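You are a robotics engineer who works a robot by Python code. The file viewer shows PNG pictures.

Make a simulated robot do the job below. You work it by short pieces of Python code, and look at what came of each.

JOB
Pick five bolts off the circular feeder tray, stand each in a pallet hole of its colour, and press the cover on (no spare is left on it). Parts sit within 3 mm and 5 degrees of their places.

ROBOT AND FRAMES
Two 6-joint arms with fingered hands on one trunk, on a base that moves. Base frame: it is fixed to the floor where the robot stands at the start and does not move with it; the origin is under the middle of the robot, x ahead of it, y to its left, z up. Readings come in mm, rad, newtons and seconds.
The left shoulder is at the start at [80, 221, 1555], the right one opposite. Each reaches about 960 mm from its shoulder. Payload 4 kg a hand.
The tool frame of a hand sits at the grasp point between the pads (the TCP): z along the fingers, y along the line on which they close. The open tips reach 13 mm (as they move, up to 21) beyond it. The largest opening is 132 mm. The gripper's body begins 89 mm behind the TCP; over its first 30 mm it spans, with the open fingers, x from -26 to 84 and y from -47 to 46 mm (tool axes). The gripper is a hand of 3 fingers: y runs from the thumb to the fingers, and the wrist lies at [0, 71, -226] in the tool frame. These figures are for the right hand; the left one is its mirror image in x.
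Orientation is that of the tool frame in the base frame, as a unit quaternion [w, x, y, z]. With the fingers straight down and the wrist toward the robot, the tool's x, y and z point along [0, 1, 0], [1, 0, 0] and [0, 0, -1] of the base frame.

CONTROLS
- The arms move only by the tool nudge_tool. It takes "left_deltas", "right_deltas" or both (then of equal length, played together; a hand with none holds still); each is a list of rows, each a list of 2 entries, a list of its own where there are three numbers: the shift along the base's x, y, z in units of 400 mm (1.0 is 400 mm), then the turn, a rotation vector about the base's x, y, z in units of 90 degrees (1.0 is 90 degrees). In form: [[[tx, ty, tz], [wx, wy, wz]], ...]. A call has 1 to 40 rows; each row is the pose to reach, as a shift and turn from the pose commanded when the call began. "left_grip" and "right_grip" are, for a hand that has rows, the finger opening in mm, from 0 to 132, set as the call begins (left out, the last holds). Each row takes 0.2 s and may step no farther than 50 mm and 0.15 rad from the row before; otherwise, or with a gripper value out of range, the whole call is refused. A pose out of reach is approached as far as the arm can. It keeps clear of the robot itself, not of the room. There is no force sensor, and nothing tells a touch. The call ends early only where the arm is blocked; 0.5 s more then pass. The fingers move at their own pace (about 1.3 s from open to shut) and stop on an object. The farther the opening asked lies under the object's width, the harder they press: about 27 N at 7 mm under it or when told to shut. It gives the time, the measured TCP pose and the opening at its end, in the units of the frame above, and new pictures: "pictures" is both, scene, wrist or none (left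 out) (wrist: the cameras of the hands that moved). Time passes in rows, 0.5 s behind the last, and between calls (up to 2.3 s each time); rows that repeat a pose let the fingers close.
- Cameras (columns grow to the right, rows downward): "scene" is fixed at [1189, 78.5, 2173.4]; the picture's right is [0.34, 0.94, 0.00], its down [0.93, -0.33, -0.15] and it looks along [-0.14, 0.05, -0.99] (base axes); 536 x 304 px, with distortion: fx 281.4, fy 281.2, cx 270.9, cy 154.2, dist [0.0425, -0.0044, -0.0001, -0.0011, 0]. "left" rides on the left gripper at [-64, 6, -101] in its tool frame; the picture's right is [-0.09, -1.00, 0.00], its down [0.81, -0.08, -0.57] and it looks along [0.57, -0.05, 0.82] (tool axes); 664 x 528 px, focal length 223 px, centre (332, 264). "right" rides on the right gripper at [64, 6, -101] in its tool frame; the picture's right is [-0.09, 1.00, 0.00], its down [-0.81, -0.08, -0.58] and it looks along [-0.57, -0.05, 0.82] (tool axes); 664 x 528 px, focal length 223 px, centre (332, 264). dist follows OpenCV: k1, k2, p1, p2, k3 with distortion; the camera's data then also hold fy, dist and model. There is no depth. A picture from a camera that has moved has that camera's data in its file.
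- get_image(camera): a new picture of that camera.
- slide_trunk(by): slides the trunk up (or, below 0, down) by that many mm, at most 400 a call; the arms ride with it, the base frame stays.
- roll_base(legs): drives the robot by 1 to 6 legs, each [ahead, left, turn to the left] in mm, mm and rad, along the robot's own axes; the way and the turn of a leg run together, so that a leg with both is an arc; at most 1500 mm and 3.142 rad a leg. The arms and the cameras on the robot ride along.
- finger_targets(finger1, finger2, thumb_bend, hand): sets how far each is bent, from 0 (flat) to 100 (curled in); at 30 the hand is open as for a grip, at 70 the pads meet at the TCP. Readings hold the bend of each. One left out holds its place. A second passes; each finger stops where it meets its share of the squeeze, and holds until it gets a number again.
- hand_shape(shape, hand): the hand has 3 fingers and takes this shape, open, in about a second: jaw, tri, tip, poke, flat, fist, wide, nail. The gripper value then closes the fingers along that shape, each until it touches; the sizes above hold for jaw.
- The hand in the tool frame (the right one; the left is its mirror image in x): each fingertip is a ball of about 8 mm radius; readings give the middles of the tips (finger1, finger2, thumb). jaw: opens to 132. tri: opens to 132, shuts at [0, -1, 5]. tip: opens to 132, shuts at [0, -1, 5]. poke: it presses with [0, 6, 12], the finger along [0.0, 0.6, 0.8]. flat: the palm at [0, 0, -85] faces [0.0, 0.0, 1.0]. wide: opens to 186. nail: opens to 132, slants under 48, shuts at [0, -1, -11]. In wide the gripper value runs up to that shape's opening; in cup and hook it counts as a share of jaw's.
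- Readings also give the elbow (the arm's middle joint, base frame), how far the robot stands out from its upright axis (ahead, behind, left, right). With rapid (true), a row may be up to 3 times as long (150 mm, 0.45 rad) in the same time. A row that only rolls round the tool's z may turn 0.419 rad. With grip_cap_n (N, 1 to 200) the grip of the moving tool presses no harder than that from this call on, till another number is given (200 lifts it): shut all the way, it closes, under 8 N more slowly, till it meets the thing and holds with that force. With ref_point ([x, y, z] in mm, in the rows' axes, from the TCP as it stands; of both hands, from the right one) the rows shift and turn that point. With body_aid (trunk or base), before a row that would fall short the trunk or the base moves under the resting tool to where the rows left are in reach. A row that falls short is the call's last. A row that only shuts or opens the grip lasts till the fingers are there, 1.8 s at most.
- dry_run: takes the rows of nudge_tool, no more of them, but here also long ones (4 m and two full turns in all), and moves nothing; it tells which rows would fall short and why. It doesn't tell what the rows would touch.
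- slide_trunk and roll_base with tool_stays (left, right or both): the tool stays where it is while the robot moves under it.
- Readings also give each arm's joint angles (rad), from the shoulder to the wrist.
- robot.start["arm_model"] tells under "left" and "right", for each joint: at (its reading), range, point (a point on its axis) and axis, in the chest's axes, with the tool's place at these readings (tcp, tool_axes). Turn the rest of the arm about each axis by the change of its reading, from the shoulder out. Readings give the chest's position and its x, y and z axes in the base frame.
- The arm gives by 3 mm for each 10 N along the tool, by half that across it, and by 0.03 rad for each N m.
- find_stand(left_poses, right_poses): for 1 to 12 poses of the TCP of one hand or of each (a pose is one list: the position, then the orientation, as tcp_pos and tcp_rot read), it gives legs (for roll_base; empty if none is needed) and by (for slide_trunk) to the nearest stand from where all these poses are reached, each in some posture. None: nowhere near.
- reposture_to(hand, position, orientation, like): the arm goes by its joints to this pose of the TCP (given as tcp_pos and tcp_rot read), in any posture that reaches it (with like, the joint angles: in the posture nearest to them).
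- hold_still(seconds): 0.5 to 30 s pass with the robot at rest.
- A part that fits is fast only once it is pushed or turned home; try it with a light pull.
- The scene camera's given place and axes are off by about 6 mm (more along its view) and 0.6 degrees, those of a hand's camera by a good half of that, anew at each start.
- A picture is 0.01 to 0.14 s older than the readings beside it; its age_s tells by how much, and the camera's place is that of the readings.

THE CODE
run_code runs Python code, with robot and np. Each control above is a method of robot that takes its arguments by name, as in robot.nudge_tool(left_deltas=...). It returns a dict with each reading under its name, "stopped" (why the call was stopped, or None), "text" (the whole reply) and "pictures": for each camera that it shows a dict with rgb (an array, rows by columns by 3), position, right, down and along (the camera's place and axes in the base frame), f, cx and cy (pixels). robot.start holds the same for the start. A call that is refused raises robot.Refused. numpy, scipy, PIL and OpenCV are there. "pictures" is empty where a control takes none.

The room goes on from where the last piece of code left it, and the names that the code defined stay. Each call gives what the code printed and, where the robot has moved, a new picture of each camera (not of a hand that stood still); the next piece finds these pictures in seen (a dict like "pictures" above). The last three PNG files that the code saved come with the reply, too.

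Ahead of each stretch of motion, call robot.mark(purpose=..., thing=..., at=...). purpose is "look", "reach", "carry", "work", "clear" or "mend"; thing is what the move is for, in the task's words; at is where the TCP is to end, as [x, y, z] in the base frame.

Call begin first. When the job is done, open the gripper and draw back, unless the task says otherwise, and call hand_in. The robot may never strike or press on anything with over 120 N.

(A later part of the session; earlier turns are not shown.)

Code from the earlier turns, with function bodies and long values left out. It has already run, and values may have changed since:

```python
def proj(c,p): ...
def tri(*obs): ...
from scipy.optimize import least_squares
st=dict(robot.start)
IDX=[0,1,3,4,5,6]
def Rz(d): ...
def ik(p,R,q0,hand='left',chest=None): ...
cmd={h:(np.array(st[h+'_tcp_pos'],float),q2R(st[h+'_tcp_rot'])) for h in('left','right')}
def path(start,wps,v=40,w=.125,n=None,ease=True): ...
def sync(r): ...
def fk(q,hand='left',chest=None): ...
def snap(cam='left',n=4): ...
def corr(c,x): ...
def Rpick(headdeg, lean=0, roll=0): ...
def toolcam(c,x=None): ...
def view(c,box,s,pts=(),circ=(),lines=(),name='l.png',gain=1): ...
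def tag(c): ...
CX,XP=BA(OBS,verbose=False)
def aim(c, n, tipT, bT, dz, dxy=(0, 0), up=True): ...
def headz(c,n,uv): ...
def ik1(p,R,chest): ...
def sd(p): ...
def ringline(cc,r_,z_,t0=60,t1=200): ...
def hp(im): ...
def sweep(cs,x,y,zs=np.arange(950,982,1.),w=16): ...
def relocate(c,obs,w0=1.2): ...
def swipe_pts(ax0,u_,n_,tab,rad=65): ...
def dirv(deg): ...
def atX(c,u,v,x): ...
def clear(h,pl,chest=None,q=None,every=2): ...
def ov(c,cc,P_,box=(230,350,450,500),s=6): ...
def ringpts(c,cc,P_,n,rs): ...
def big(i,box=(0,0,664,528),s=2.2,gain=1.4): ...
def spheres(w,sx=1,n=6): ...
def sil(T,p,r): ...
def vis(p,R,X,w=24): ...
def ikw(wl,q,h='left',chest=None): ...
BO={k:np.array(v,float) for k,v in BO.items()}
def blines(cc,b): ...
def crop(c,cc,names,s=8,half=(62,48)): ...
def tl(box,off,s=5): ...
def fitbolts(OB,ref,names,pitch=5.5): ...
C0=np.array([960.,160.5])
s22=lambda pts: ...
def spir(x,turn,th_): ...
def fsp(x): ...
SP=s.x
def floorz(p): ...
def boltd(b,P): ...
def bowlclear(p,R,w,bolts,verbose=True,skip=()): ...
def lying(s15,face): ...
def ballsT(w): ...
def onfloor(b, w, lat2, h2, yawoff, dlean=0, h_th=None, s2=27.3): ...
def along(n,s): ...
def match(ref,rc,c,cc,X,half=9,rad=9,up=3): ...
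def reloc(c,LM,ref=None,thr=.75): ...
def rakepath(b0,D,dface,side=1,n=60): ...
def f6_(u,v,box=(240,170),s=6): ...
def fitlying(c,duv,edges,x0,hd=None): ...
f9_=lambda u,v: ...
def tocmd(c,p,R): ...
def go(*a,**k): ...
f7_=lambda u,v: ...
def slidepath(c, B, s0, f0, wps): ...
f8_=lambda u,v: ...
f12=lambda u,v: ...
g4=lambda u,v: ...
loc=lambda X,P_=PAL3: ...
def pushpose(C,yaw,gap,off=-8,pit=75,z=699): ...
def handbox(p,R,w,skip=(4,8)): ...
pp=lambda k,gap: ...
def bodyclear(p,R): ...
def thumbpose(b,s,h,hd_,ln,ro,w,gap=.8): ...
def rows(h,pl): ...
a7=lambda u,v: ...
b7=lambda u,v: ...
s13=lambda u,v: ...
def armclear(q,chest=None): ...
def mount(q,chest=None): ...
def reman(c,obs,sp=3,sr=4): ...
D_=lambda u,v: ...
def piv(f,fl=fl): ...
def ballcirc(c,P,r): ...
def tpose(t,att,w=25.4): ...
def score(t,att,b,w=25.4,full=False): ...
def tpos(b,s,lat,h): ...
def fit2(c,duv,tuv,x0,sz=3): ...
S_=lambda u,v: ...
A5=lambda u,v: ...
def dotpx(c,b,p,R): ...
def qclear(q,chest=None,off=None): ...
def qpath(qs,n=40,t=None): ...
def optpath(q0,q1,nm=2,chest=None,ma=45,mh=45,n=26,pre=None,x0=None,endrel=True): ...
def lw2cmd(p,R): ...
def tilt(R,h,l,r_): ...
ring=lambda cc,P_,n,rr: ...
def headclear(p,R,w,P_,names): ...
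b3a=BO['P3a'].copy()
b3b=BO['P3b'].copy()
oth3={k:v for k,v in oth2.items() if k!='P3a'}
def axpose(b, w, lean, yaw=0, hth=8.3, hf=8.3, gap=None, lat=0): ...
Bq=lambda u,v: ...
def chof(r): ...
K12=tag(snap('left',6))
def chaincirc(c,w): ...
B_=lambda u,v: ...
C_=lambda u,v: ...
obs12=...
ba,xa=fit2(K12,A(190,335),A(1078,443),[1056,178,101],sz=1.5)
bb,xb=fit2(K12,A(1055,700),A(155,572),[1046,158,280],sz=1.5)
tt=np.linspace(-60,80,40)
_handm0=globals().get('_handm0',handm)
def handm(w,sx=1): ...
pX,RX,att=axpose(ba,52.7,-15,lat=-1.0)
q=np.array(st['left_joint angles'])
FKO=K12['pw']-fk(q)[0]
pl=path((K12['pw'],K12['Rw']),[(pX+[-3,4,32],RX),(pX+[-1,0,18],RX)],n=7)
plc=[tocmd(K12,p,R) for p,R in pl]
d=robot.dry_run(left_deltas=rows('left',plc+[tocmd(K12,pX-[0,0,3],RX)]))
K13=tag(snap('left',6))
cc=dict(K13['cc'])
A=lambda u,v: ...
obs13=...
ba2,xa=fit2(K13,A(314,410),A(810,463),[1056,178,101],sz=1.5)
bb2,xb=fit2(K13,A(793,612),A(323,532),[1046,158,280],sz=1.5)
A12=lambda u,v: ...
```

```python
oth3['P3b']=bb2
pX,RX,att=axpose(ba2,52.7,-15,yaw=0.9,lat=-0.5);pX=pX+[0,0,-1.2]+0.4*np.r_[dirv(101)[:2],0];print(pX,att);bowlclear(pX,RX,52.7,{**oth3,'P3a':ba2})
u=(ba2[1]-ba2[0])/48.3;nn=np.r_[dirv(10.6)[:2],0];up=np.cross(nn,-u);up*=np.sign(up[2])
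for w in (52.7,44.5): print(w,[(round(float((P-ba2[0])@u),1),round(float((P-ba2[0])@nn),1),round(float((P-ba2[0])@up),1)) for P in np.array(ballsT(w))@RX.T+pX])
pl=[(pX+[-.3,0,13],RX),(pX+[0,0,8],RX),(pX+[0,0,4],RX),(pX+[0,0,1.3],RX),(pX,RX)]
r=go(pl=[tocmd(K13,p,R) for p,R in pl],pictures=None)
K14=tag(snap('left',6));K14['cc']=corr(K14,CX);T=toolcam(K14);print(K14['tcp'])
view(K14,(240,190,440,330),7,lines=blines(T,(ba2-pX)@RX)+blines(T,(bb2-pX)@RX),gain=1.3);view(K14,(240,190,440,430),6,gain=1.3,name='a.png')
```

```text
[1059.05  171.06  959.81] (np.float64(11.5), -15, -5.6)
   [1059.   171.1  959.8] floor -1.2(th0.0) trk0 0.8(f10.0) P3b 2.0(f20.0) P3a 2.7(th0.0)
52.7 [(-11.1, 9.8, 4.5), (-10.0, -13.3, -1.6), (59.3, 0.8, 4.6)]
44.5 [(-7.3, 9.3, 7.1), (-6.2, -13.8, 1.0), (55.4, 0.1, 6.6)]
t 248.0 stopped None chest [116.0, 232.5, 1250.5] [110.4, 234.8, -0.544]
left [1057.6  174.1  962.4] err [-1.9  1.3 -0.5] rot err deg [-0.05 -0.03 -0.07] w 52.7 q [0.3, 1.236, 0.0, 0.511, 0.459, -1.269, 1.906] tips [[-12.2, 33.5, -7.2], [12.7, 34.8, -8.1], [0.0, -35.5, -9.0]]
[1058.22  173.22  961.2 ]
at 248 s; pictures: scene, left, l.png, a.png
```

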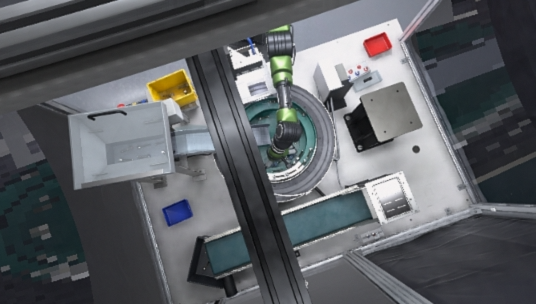

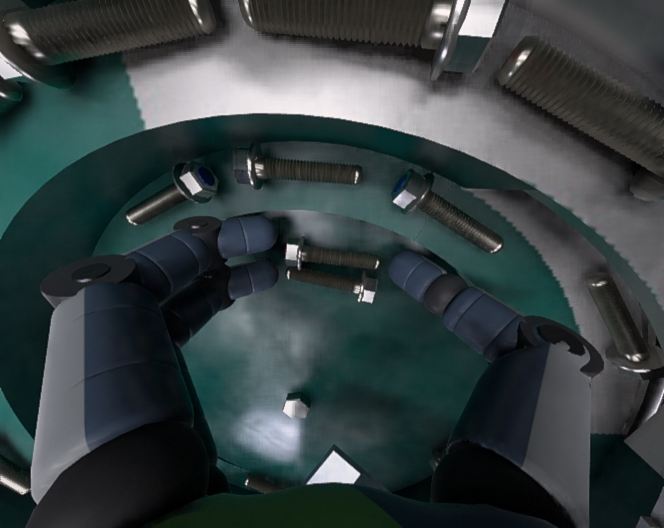

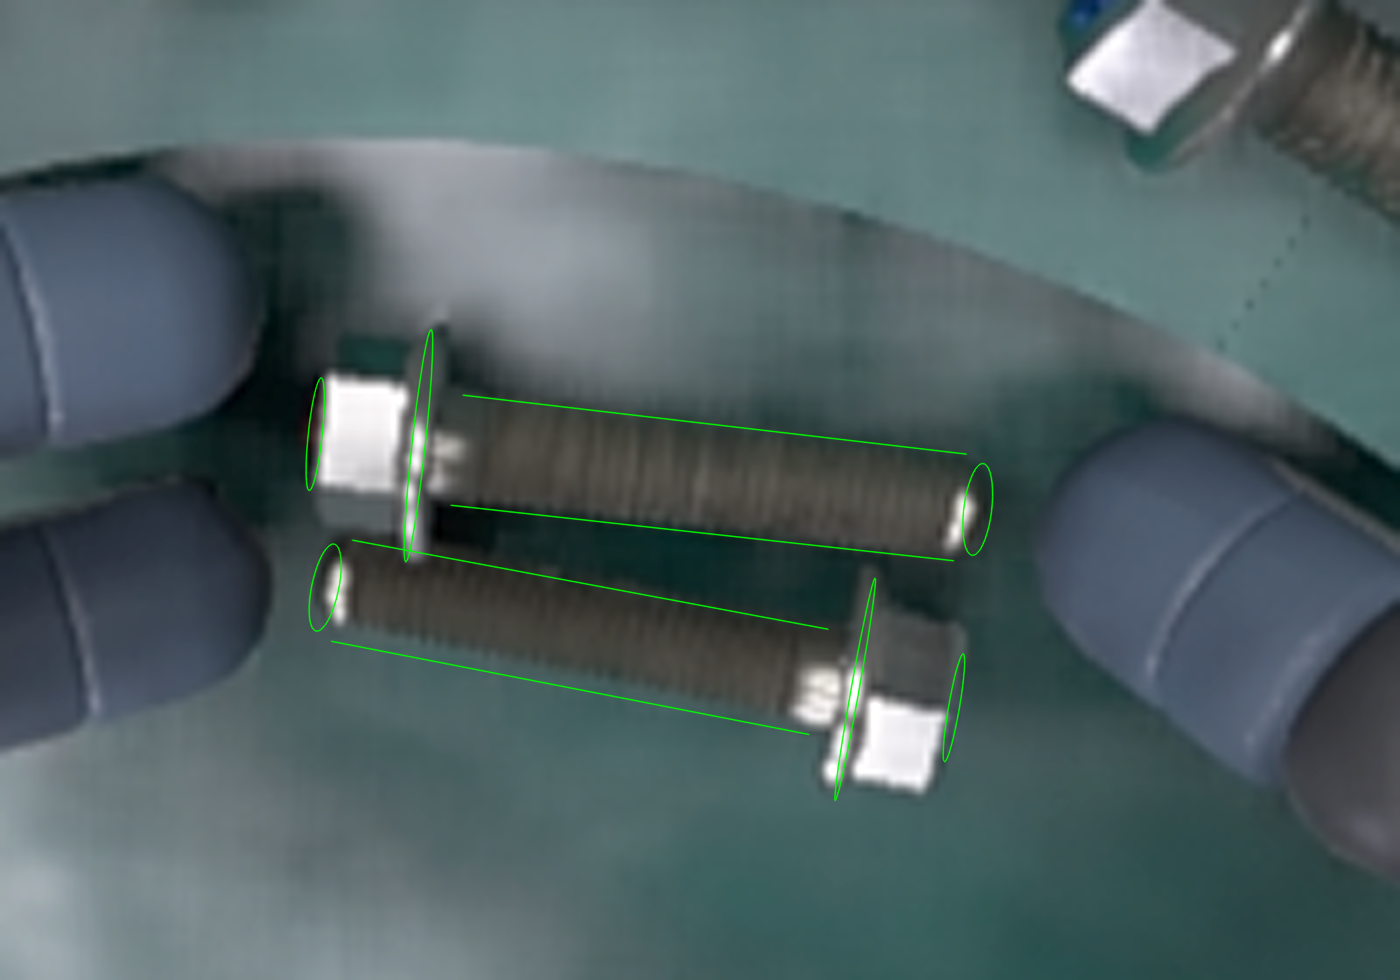

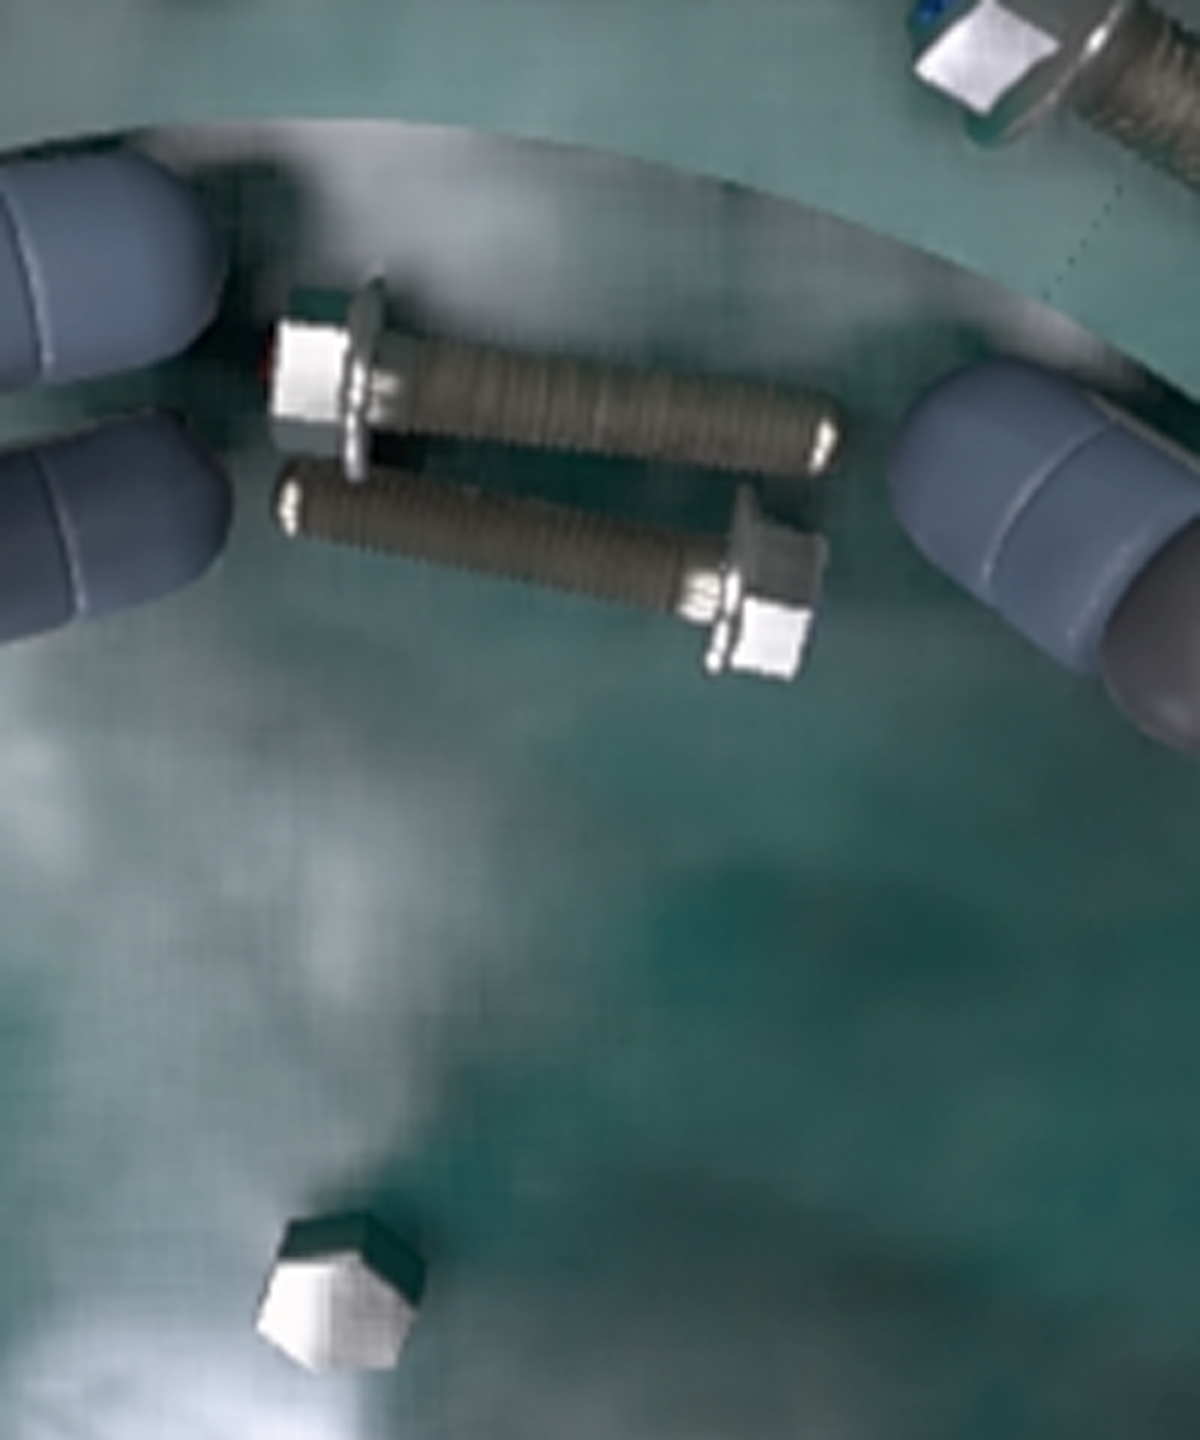

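```python
th=pX+RX@ballsT(44.5)[2];Q=Rz(-1.6)
pY=th+Q@(pX-th)+[0,0,-2.6];RY=Q@RX
print([(round(float((P-ba2[0])@u),1),round(float((P-ba2[0])@nn),1),round(float((P-ba2[0])@up),1)) for P in np.array(ballsT(44.5))@RY.T+pY]);bowlclear(pY,RY,44.5,{**oth3,'P3a':ba2})
pC,RC=cmd['left']
def x2cmd(p,R): return pC+(p-pX),R@RX.T@RC
pl=[(pX+(pY-pX)*a+[0,0,-.02*i],Rz(-1.6*a)@RX) for i,a in enumerate((.5,.9,1,1,1,1))]
r=go(pl=[x2cmd(*x) for x in pl],pictures=None,left_grip=42,grip_cap_n=7.5)
K15=tag(snap('left',6));K15['cc']=corr(K15,CX);T=toolcam(K15);print(K15['tcp'])
view(K15,(240,190,440,330),7,lines=blines(T,(ba2-pY)@RY)+blines(T,(bb2-pY)@RY),gain=1.3);view(K15,(240,190,440,330),7,gain=1.4,name='a.png')
```

```text
[(-6.7, 11.1, 4.6), (-6.3, -12.1, -1.6), (55.7, 0.1, 4.0)]
   [1060.   171.2  957.2] floor -1.6(th0.0) trk0 0.5(f10.2) P3b -1.6(f20.0) P3a -0.9(th0.0)
t 249.3 stopped None chest [115.9, 232.5, 1250.5] [110.4, 234.8, -0.544]
left [1058.6  173.9  960.2] err [-1.9  1.  -0. ] rot err deg [ 0.14 -0.05  0.04] w 42.3 q [0.304, 1.265, 0.0, 0.445, 0.476, -1.253, 1.862] tips [[-12.9, 27.6, -11.4], [11.4, 29.2, -11.5], [0.0, -29.9, -12.5]]
[1058.87  173.68  959.  ]
at 249 s; pictures: scene, left, l.png, a.png
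```

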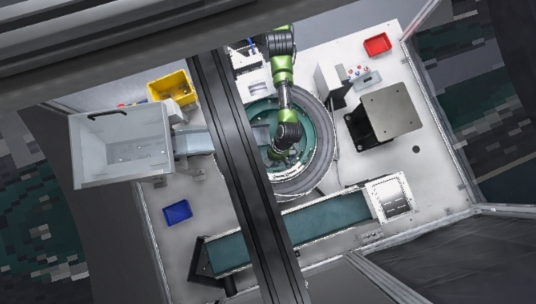

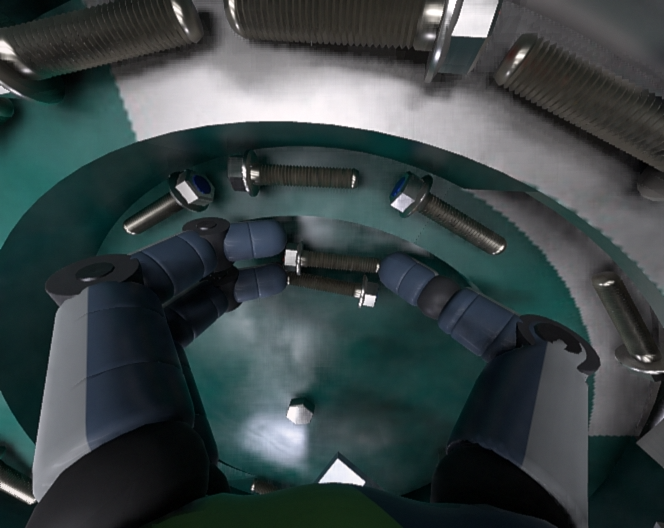

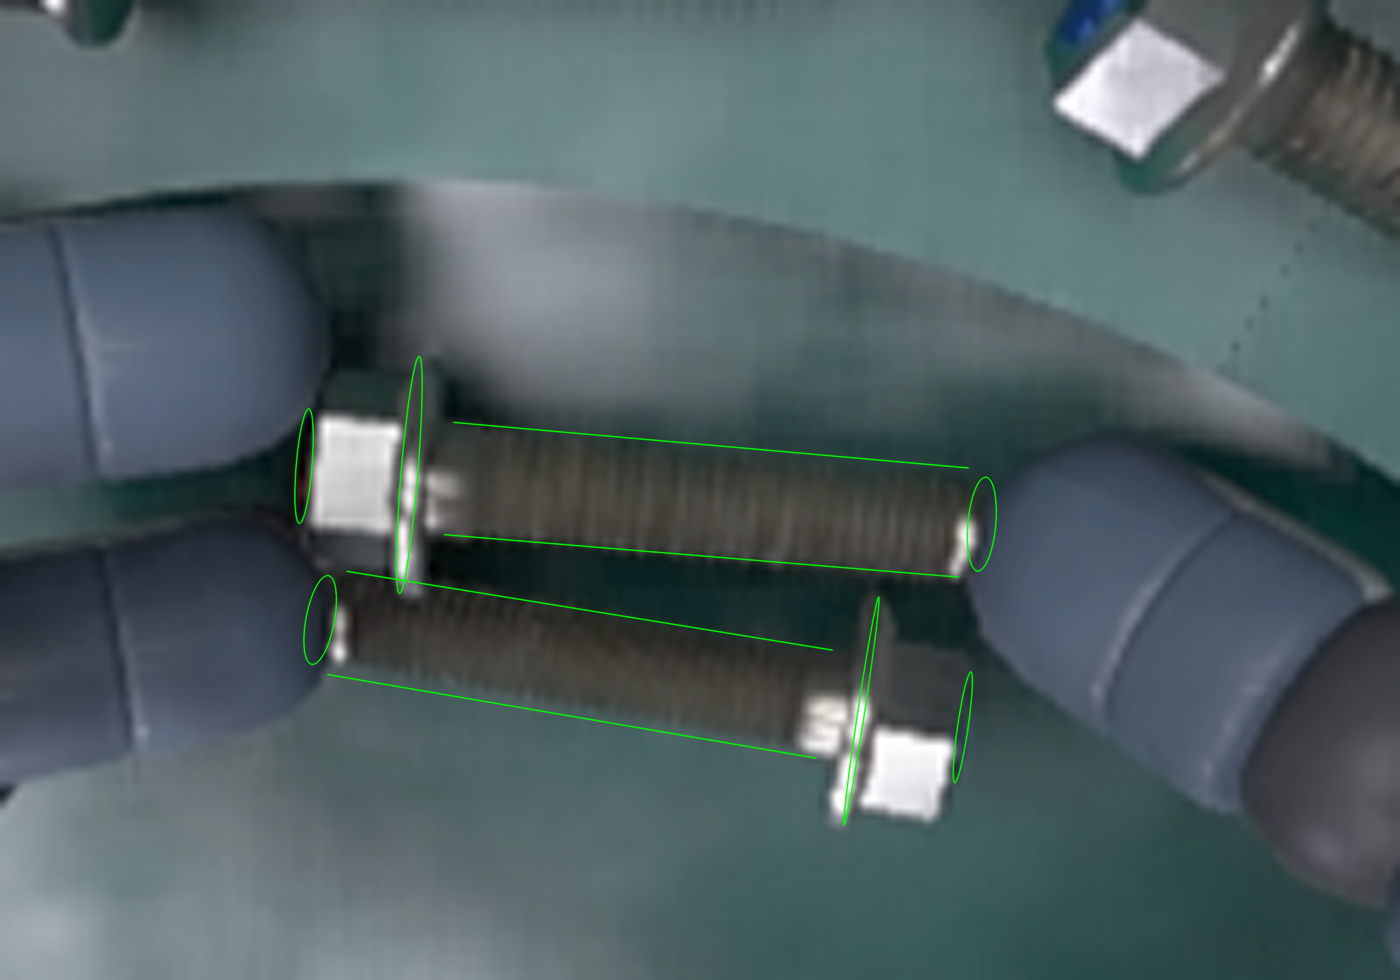

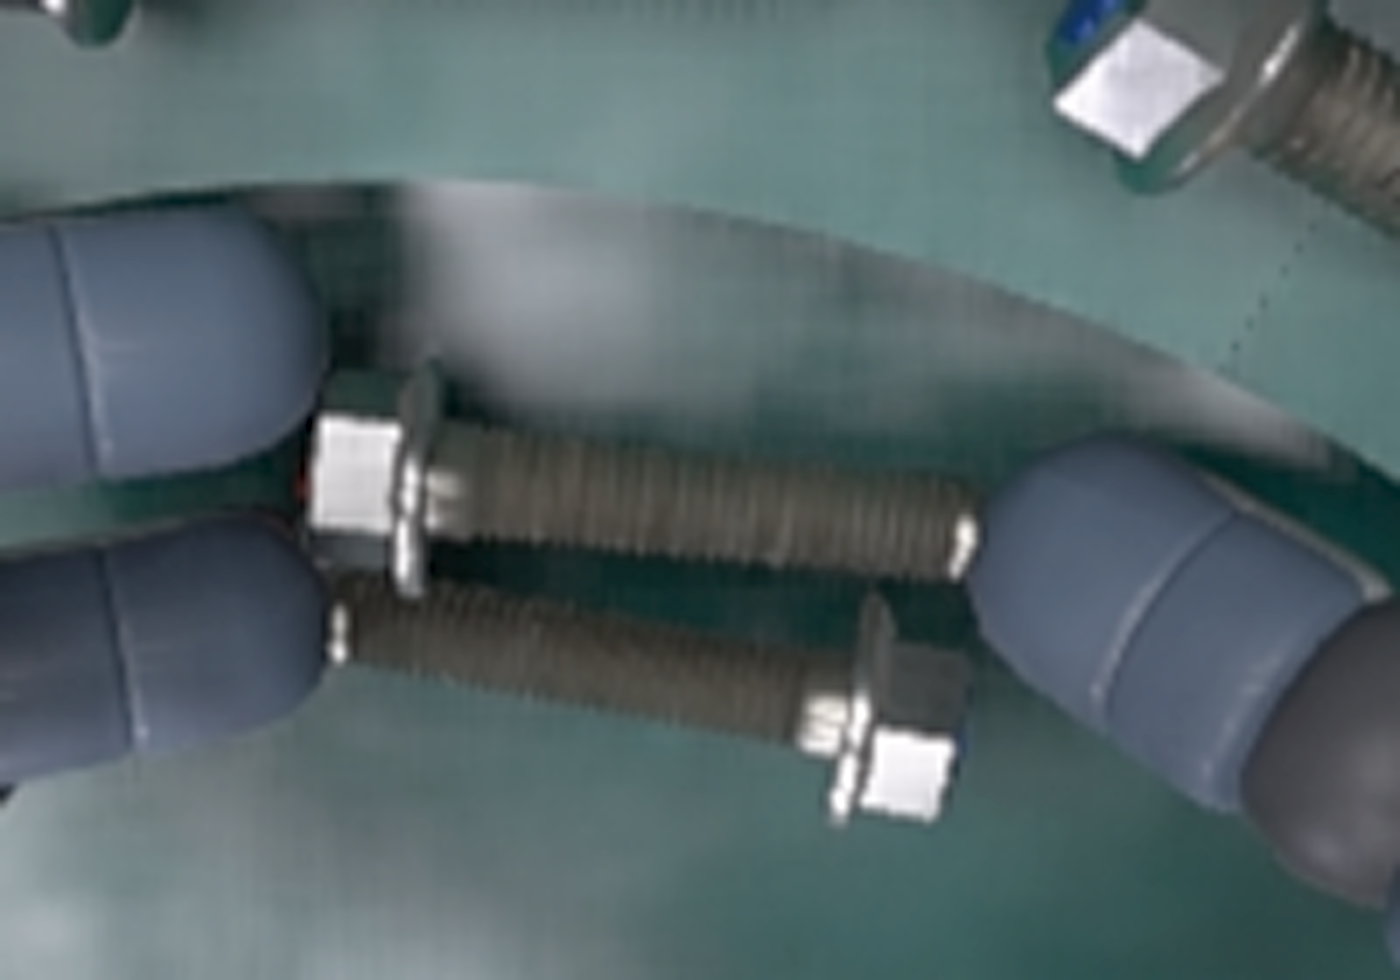

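```python
robot.mark(purpose='carry',thing='last red bolt to a free spot on the tray',at=[1003,196,963])
pl=[(pY+[0,0,-.1-.02*i],RY) for i in range(4)]+[(pY+[dx,0,dz],RY) for dx,dz in((0,1.5),(0,5),(-.3,10),(-.8,15),(-1.5,19))]
r=go(pl=[x2cmd(*x) for x in pl],pictures=None,left_grip=38.5,grip_cap_n=7.5)
K16=tag(snap('left',6));K16['cc']=corr(K16,CX);T=toolcam(K16);print(K16['tcp'])
view(K16,(240,190,440,330),7,lines=blines(T,(ba2-pY)@RY),gain=1.3)
```

```text
t 251.8 stopped None chest [116.1, 232.5, 1250.5] [110.4, 234.8, -0.544]
left [1058.3  172.9  976.9] err [-0.7 -0.  -2.4] rot err deg [ 0.14 -0.05  0.04] w 38.6 q [0.304, 1.265, 0.0, 0.499, 0.468, -1.302, 1.887] tips [[-11.0, 26.5, -10.3], [12.1, 26.7, -10.4], [0.1, -28.0, -12.4]]
[1058.77  173.46  978.14]
at 252 s; pictures: scene, left, l.png
```

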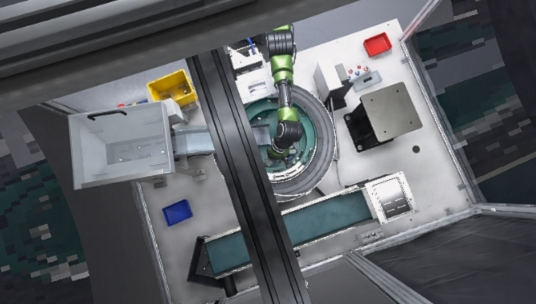

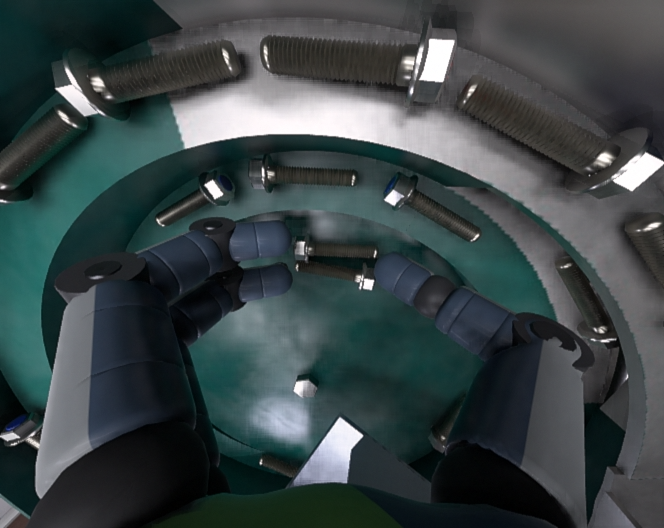

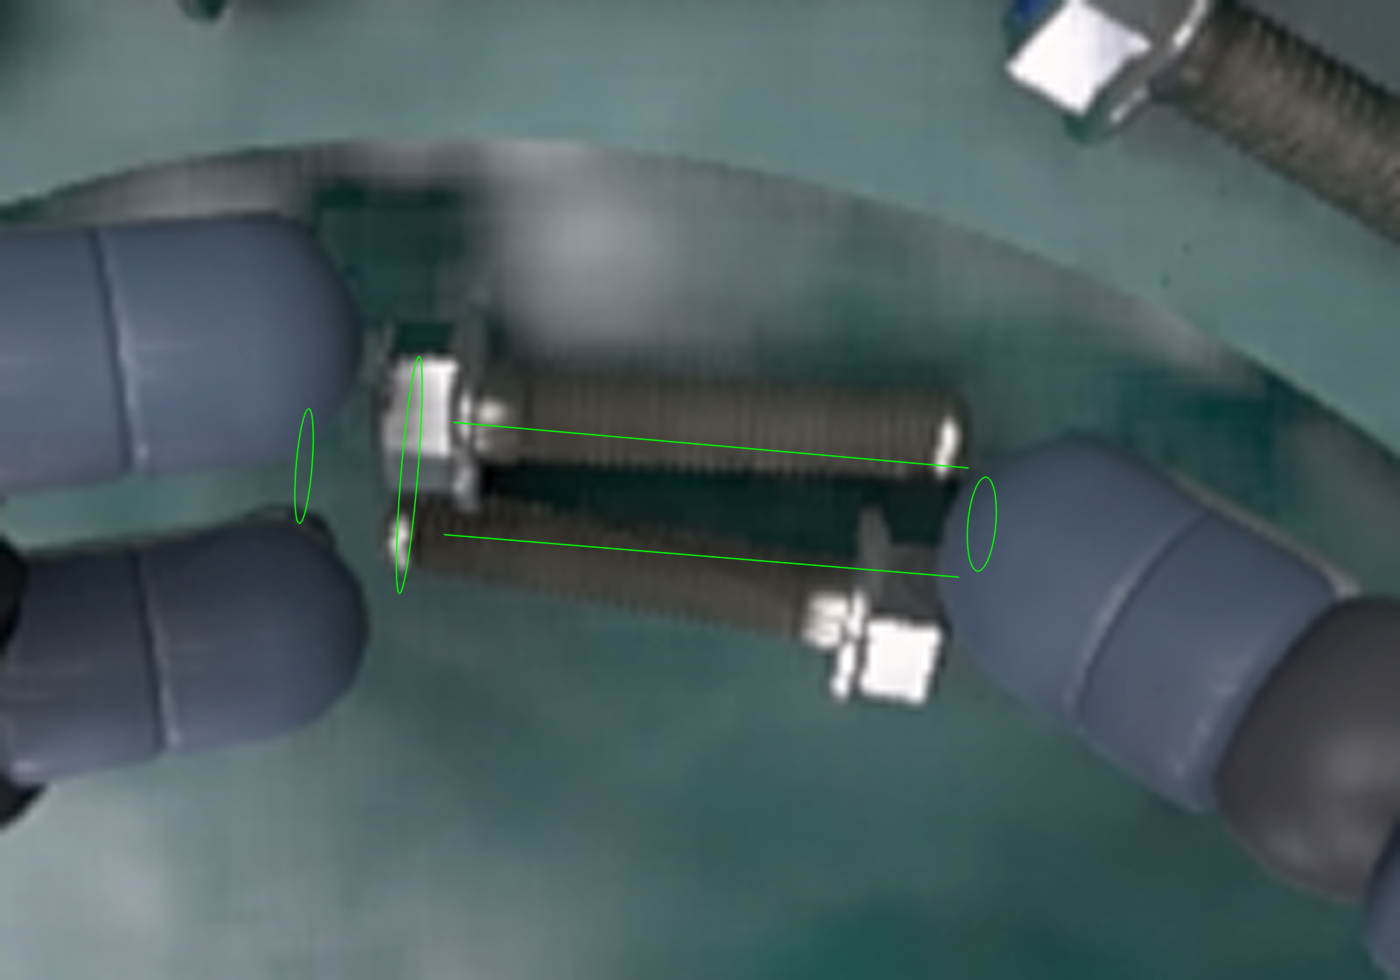

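```python
view(K16,(280,215,390,300),12,gain=1.4,name='a.png');view(K16,(280,360,340,410),12,gain=1.2,name='b.png')
```

```text
at 252 s; pictures: a.png, b.png
```

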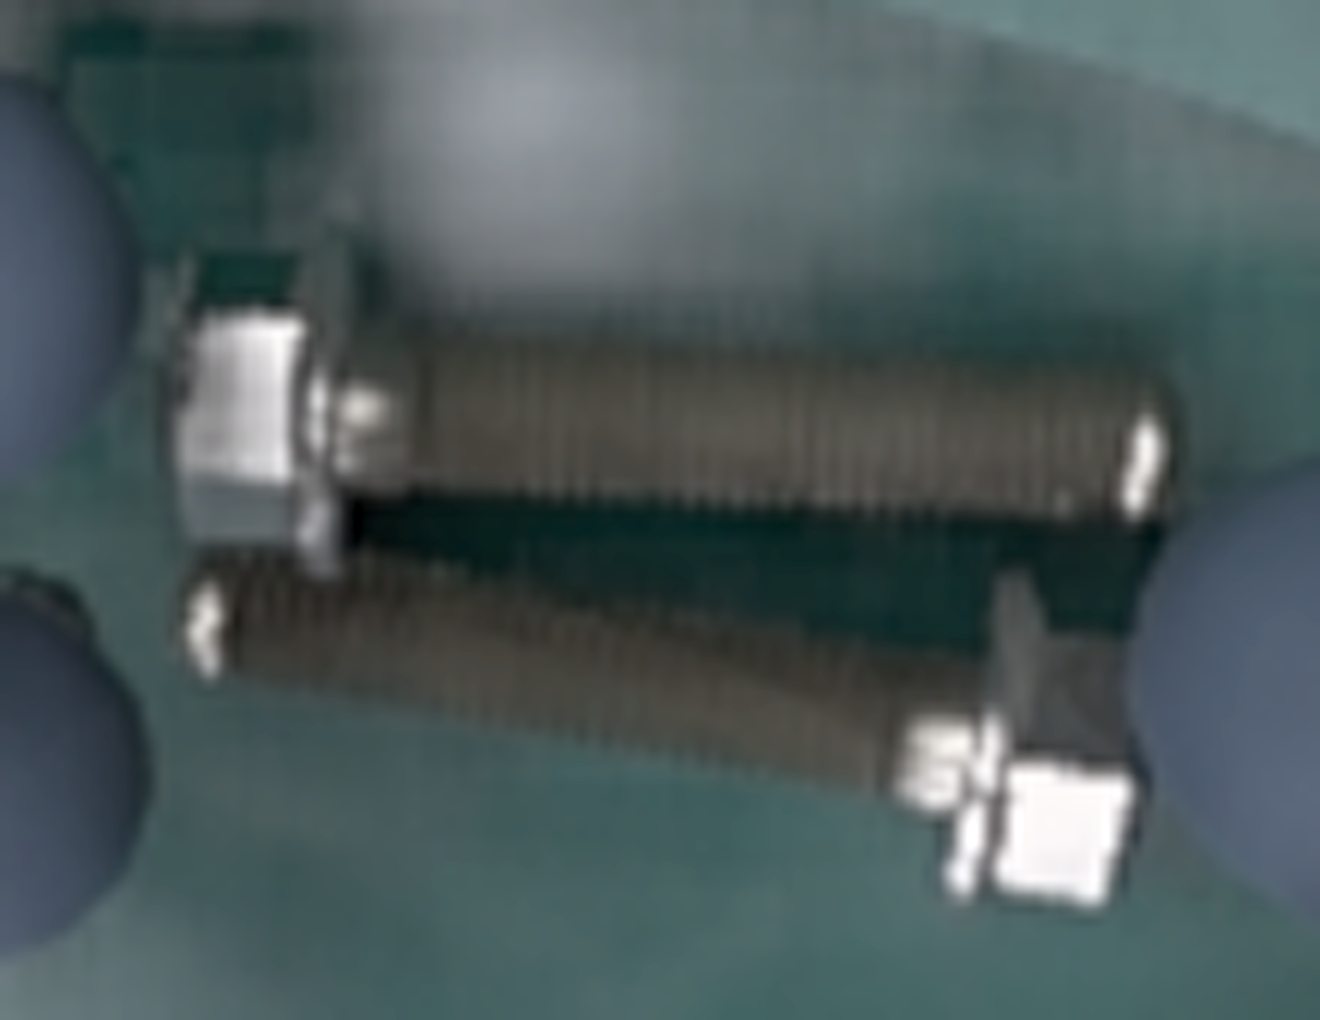

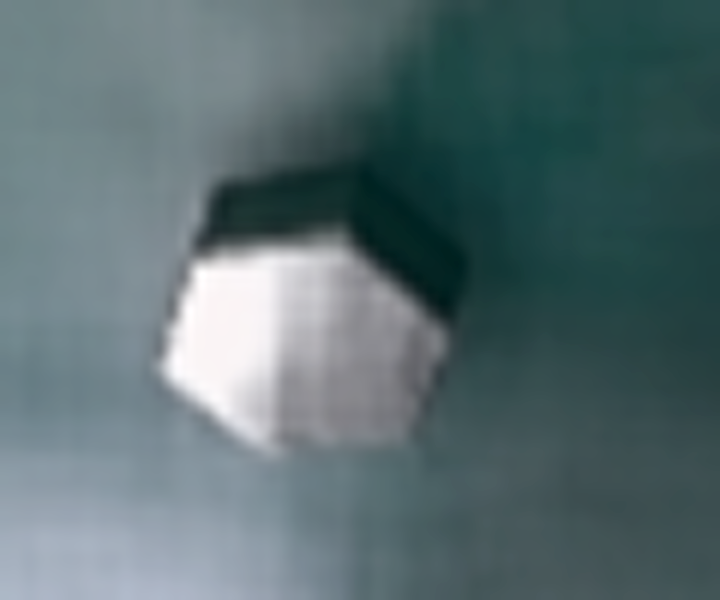

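```python
A=lambda u,v:np.array(f6_(u,v,(280,215),12));B_=lambda u,v:np.array(f6_(u,v,(280,360),12))
uu=(bb2[1]-bb2[0])/48.3
obs16=[([960,160.5,974],B_(305,345),.7),(bb2[1],A(188,622),2.),(bb2[0],A(1140,790),2.)]
print(reman(K16,obs16,sp=2,sr=2),K16['tcp'],pY+[-1.5,0,19])
ba3,xa=fit2(K16,A(170,395),A(1168,450),[1056,178,103],sz=1.);print(ba3)
bb3,xb=fit2(K16,A(1140,790),A(188,622),[1046,158,280],sz=1.5);print(bb3)
view(K16,(280,215,390,300),12,gain=1.4,name='a.png',lines=blines(K16['cc'],ba3)+blines(K16['cc'],bb3))
def ax2(b,w,hth=6.3,hf2=6.6,upf=2.8,dz=0):
    # finger 1 on the head's face, thumb behind the tip, finger 2 idle on the inner side
    u=(b[1]-b[0])/48.3;face=np.degrees(np.arctan2(-u[1],-u[0]));nn=np.r_[dirv(face-90)[:2],0];up=np.cross(nn,-u);up*=np.sign(up[2]);B=np.array(ballsT(w))
    def f(x):
        P=B@Rpick(*x[3:]).T+x[:3];h=P[:,2]-floorz(P)-dz;d=P-b[0]
        return [d[0]@nn,d[2]@nn,d[0]@up-upf,h[2]-hth,h[1]-hf2,(d[0]+d[2])@u-48]
    x=least_squares(f,np.r_[b.mean(0)-[0,0,8],face-79,-8,-5]).x;return x[:3],Rpick(*x[3:]),x[3:].round(1)
oth3['P3b']=bb3
q=np.array(st['left_joint angles']);FKO=K16['pw']-fk(q)[0];print(FKO)
for upf in (2,3,4):
    p,R,att=ax2(ba3,43,upf=upf,dz=-.8);qq,e=ik(p-FKO,R,q);print(att,qq[IDX].round(2),round(e,1),mount(qq),round(bodyclear(p,R)),end='');bowlclear(p,R,43,{**oth3,'P3a':ba3})
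    bowlclear(p,R,49,{**oth3,'P3a':ba3})
```

```text
shift [ 1.6 -1.6 -2.5 -0.1 -0.3  0.5]
[[0.4, -0.1], [-1.1, 0.5], [-0.7, -0.6]]
[1060.4   171.88  975.67] [1058.77  173.46  978.14] [1058.45  171.17  976.21]
bolt [1056.4  178.5  102.8   -0.6] [-0.5 -0.   0.6  0.1 -0.6]
[[1053.1   193.06  967.88]
 [1063.69  146.31  961.94]]
bolt [1046.   157.6  280.1   -1.4] [ 0.5  0.1 -0.6 -0.1 -0.9]
[[1048.68  142.87  967.98]
 [1040.22  190.18  963.18]]
[ 8.44 -2.43 -5.11]
[23.2 -7.6 -6. ] [ 0.3   1.38  0.22  0.43 -1.13  2.09] 6.8 [24, 36, 65, 31] 22   [1053.6  169.4  955.8] floor -2.8(th0.0) trk0 -1.7(th1.0) trk1 8.1(th2.0) P3b -0.6(f20.0) P3a -1.6(th0.0)
   [1053.6  169.4  955.8] floor -3.6(th0.0) trk0 -3.0(th1.0) trk1 6.8(th2.0) P3b 0.8(f20.0) P3a 1.2(th0.0)
[ 22.8 -10.1  -6.5] [ 0.29  1.38  0.22  0.4  -1.12  2.09] 2.8 [20, 33, 62, 27] 26   [1054.   169.6  956.1] floor -2.8(th0.0) trk0 -1.3(th1.0) P3b -0.7(f20.0) P3a -1.6(th0.0)
   [1054.   169.6  956.1] floor -3.6(th0.0) trk0 -2.7(th1.0) trk1 7.8(th2.0) P3b 0.7(f20.0) P3a 1.2(th0.0)
[ 22.4 -12.5  -7. ] [ 0.28  1.31  0.36  0.36 -1.17  2.11] 0.0 [24, 41, 74, 31] 29   [1054.5  169.9  956.4] floor -2.8(th0.0) trk0 -1.1(th1.2) P3b -0.9(f20.0) P3a -1.6(th0.0)
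   [1054.5  169.9  956.4] floor -3.6(th0.0) trk0 -2.3(th1.0) trk1 8.9(th2.0) P3b 0.6(f20.0) P3a 1.2(th0.0)
at 252 s; pictures: a.png
```

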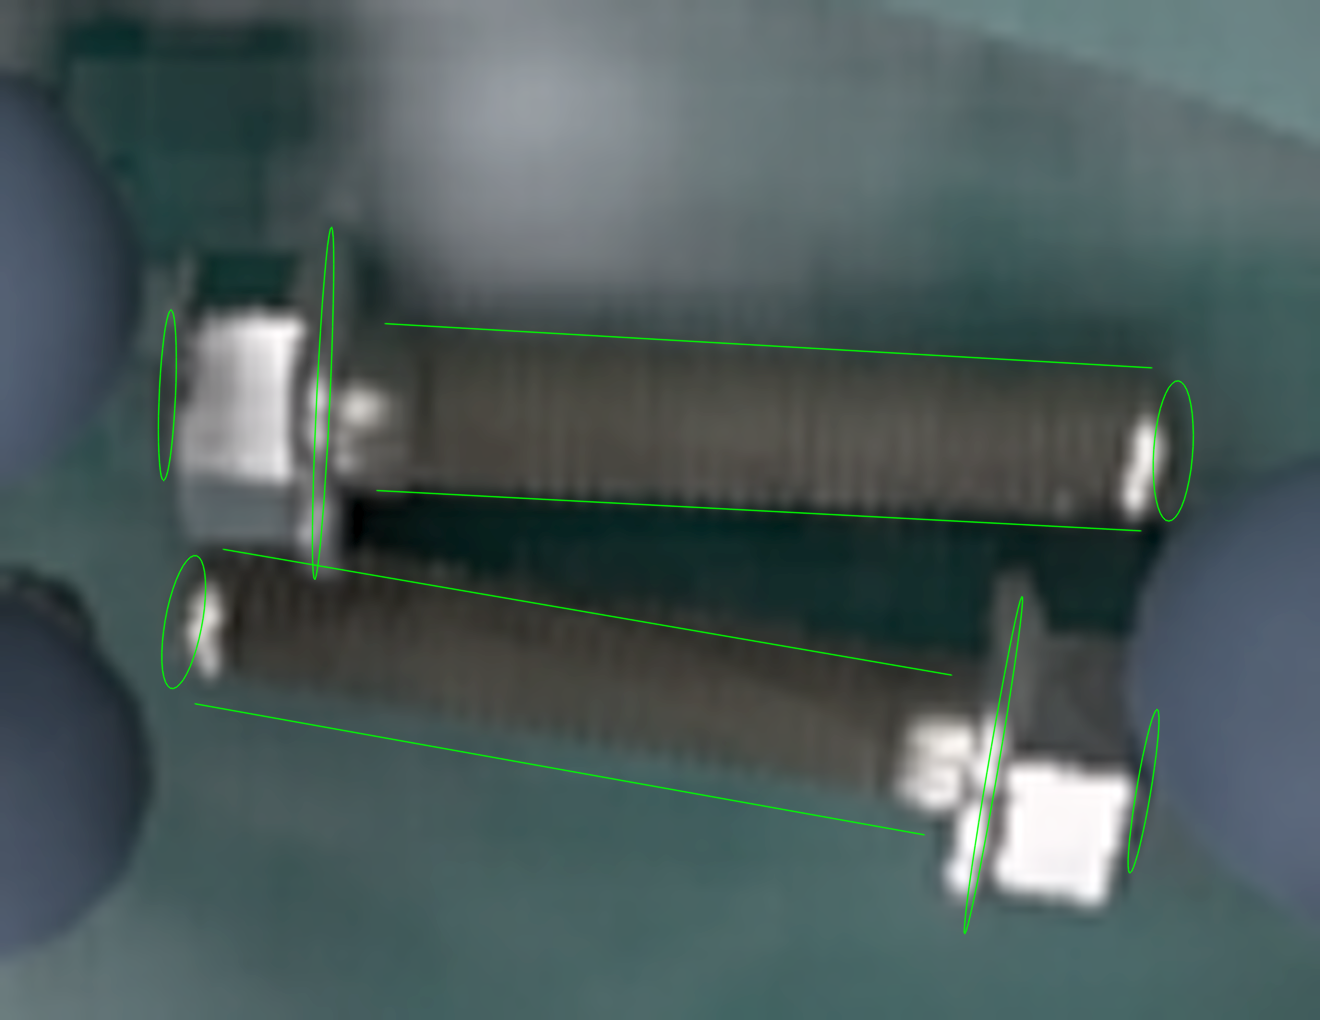

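```python
DZf=-1.9
ba4=ba3+np.array([-.45,-.1,-1.3]);u=(ba4[1]-ba4[0])/48.3;face=np.degrees(np.arctan2(-u[1],-u[0]));nn=np.r_[dirv(face-90)[:2],0];up=np.cross(nn,-u);up*=np.sign(up[2])
def axV(b,w,lean,hth,hf2,latth=0,dz=0,smid=24.9):
    u=(b[1]-b[0])/48.3;face=np.degrees(np.arctan2(-u[1],-u[0]));nn=np.r_[dirv(face-90)[:2],0];up=np.cross(nn,-u);up*=np.sign(up[2]);B=np.array(ballsT(w))
    def f(x):
        P=B@Rpick(x[3],lean,x[4]).T+x[:3];h=P[:,2]-floorz(P)-dz;d=P-b[0];rr=np.hypot(d@nn,d@up)
        return [rr[0]-rr[1],d[2]@nn-latth,h[2]-hth,h[1]-hf2,((d[0]+d[1])/2+d[2])@u-2*smid]
    x=least_squares(f,np.r_[b.mean(0)-[0,0,8],face-90,-5]).x;return x[:3],Rpick(x[3],lean,x[4]),(round(x[3],1),lean,round(x[4],1))
def slu(P): return [(round(float((p-ba4[0])@u),1),round(float((p-ba4[0])@nn),1),round(float((p-ba4[0])@up),1)) for p in P]
for ln in (-14,-15,-17):
    p,R,att=axV(ba4,41,ln,6.0,5.3,-.3,DZf,25.3);qq,e=ik(p-FKO,R,q);print(att,qq[IDX].round(2),round(e,1),slu(np.array(ballsT(41))@R.T+p))
    for w in (41,48.5):
        P,Rr,nm=spheres(w);P=P@R.T+p;r_=np.linalg.norm(P[:,:2]-C0,axis=1);t=np.degrees(np.arctan2(P[:,1]-C0[1],P[:,0]-C0[0]));S=spir(SP,0,t)
        dd=np.hypot(np.maximum(np.linalg.norm(S[:,:2]-C0,axis=1)-r_,0),np.maximum(P[:,2]-S[:,2],0))-Rr
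        print('   ',w,p.round(1),{k:round(float(min(x for x,n in zip(dd,nm) if n.startswith(k))),1) for k in('f1','th')})
print(pY)
```

```text
(np.float64(11.3), -14, np.float64(-5.2)) [ 0.3   1.3   0.36  0.48 -1.22  1.87] 0.0 [(-4.2, 11.7, 2.5), (-4.1, -11.5, -3.3), (54.8, -0.3, 2.7)]
    41 [1060.4  170.4  954. ] {'f1': 0.5, 'th': 2.8}
    48.5 [1060.4  170.4  954. ] {'f1': -0.3, 'th': 1.8}
(np.float64(11.3), -15, np.float64(-5.4)) [ 0.3   1.26  0.45  0.46 -1.24  1.88] 0.0 [(-4.2, 11.6, 2.9), (-4.1, -11.5, -3.3), (54.8, -0.3, 2.7)]
    41 [1060.6  170.4  954.2] {'f1': 0.8, 'th': 3.0}
    48.5 [1060.6  170.4  954.2] {'f1': -0.1, 'th': 1.9}
(np.float64(11.1), -17, np.float64(-5.8)) [ 0.29  1.2   0.56  0.44 -1.27  1.9 ] 0.0 [(-4.3, 11.4, 3.7), (-4.1, -11.5, -3.3), (54.8, -0.3, 2.7)]
    41 [1060.9  170.6  954.5] {'f1': 1.3, 'th': 3.4}
    48.5 [1060.9  170.6  954.5] {'f1': 0.4, 'th': 2.3}
[1059.95  171.17  957.21]
at 252 s; pictures: none, as the robot has not moved
```

```python
pX,RX,att=axV(ba4,41,-15.5,6.0,5.3,-.3,DZf,25.3)
robot.mark(purpose='mend',thing='last red bolt that slipped from the pinch',at=pX.round().tolist())
pl=[(pX+[-.3,.3,18],RX),(pX+[0,0,12],RX),(pX+[0,0,7],RX),(pX+[0,0,3.5],RX),(pX+[0,0,1.2],RX),(pX,RX)]
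plc=[tocmd(K16,p,R) for p,R in pl]
d=robot.dry_run(left_deltas=rows('left',plc));print(d['text'][:100]);assert 'every row' in d['text']
r=go(pl=plc,pictures=None,left_grip=48.5,grip_cap_n=10)
K17=tag(snap('left',6));K17['cc']=corr(K17,CX);T=toolcam(K17);print(K17['tcp']-cmd['left'][0])
view(K17,(240,190,440,330),7,lines=blines(T,(ba4-pX)@RX),gain=1.4);view(K17,(240,190,440,440),6,gain=1.4,name='a.png')
```

```text
every row is in reach
left fingertips at the last pose, as now bent (base frame): [[1060.0, 199.0, 9
t 253.5 stopped None chest [115.6, 232.5, 1250.6] [110.4, 234.8, -0.544]
left [1058.4  173.6  958.2] err [-0.8  2.1  0.3] rot err deg [-0.01 -0.    0.03] w 47.5 q [0.297, 1.23, 0.0, 0.511, 0.457, -1.262, 1.894] tips [[-12.0, 32.6, -10.9], [12.5, 31.6, -10.5], [0.2, -33.1, -12.0]]
[-0.22 -0.62  1.42]
at 254 s; pictures: scene, left, l.png, a.png
```

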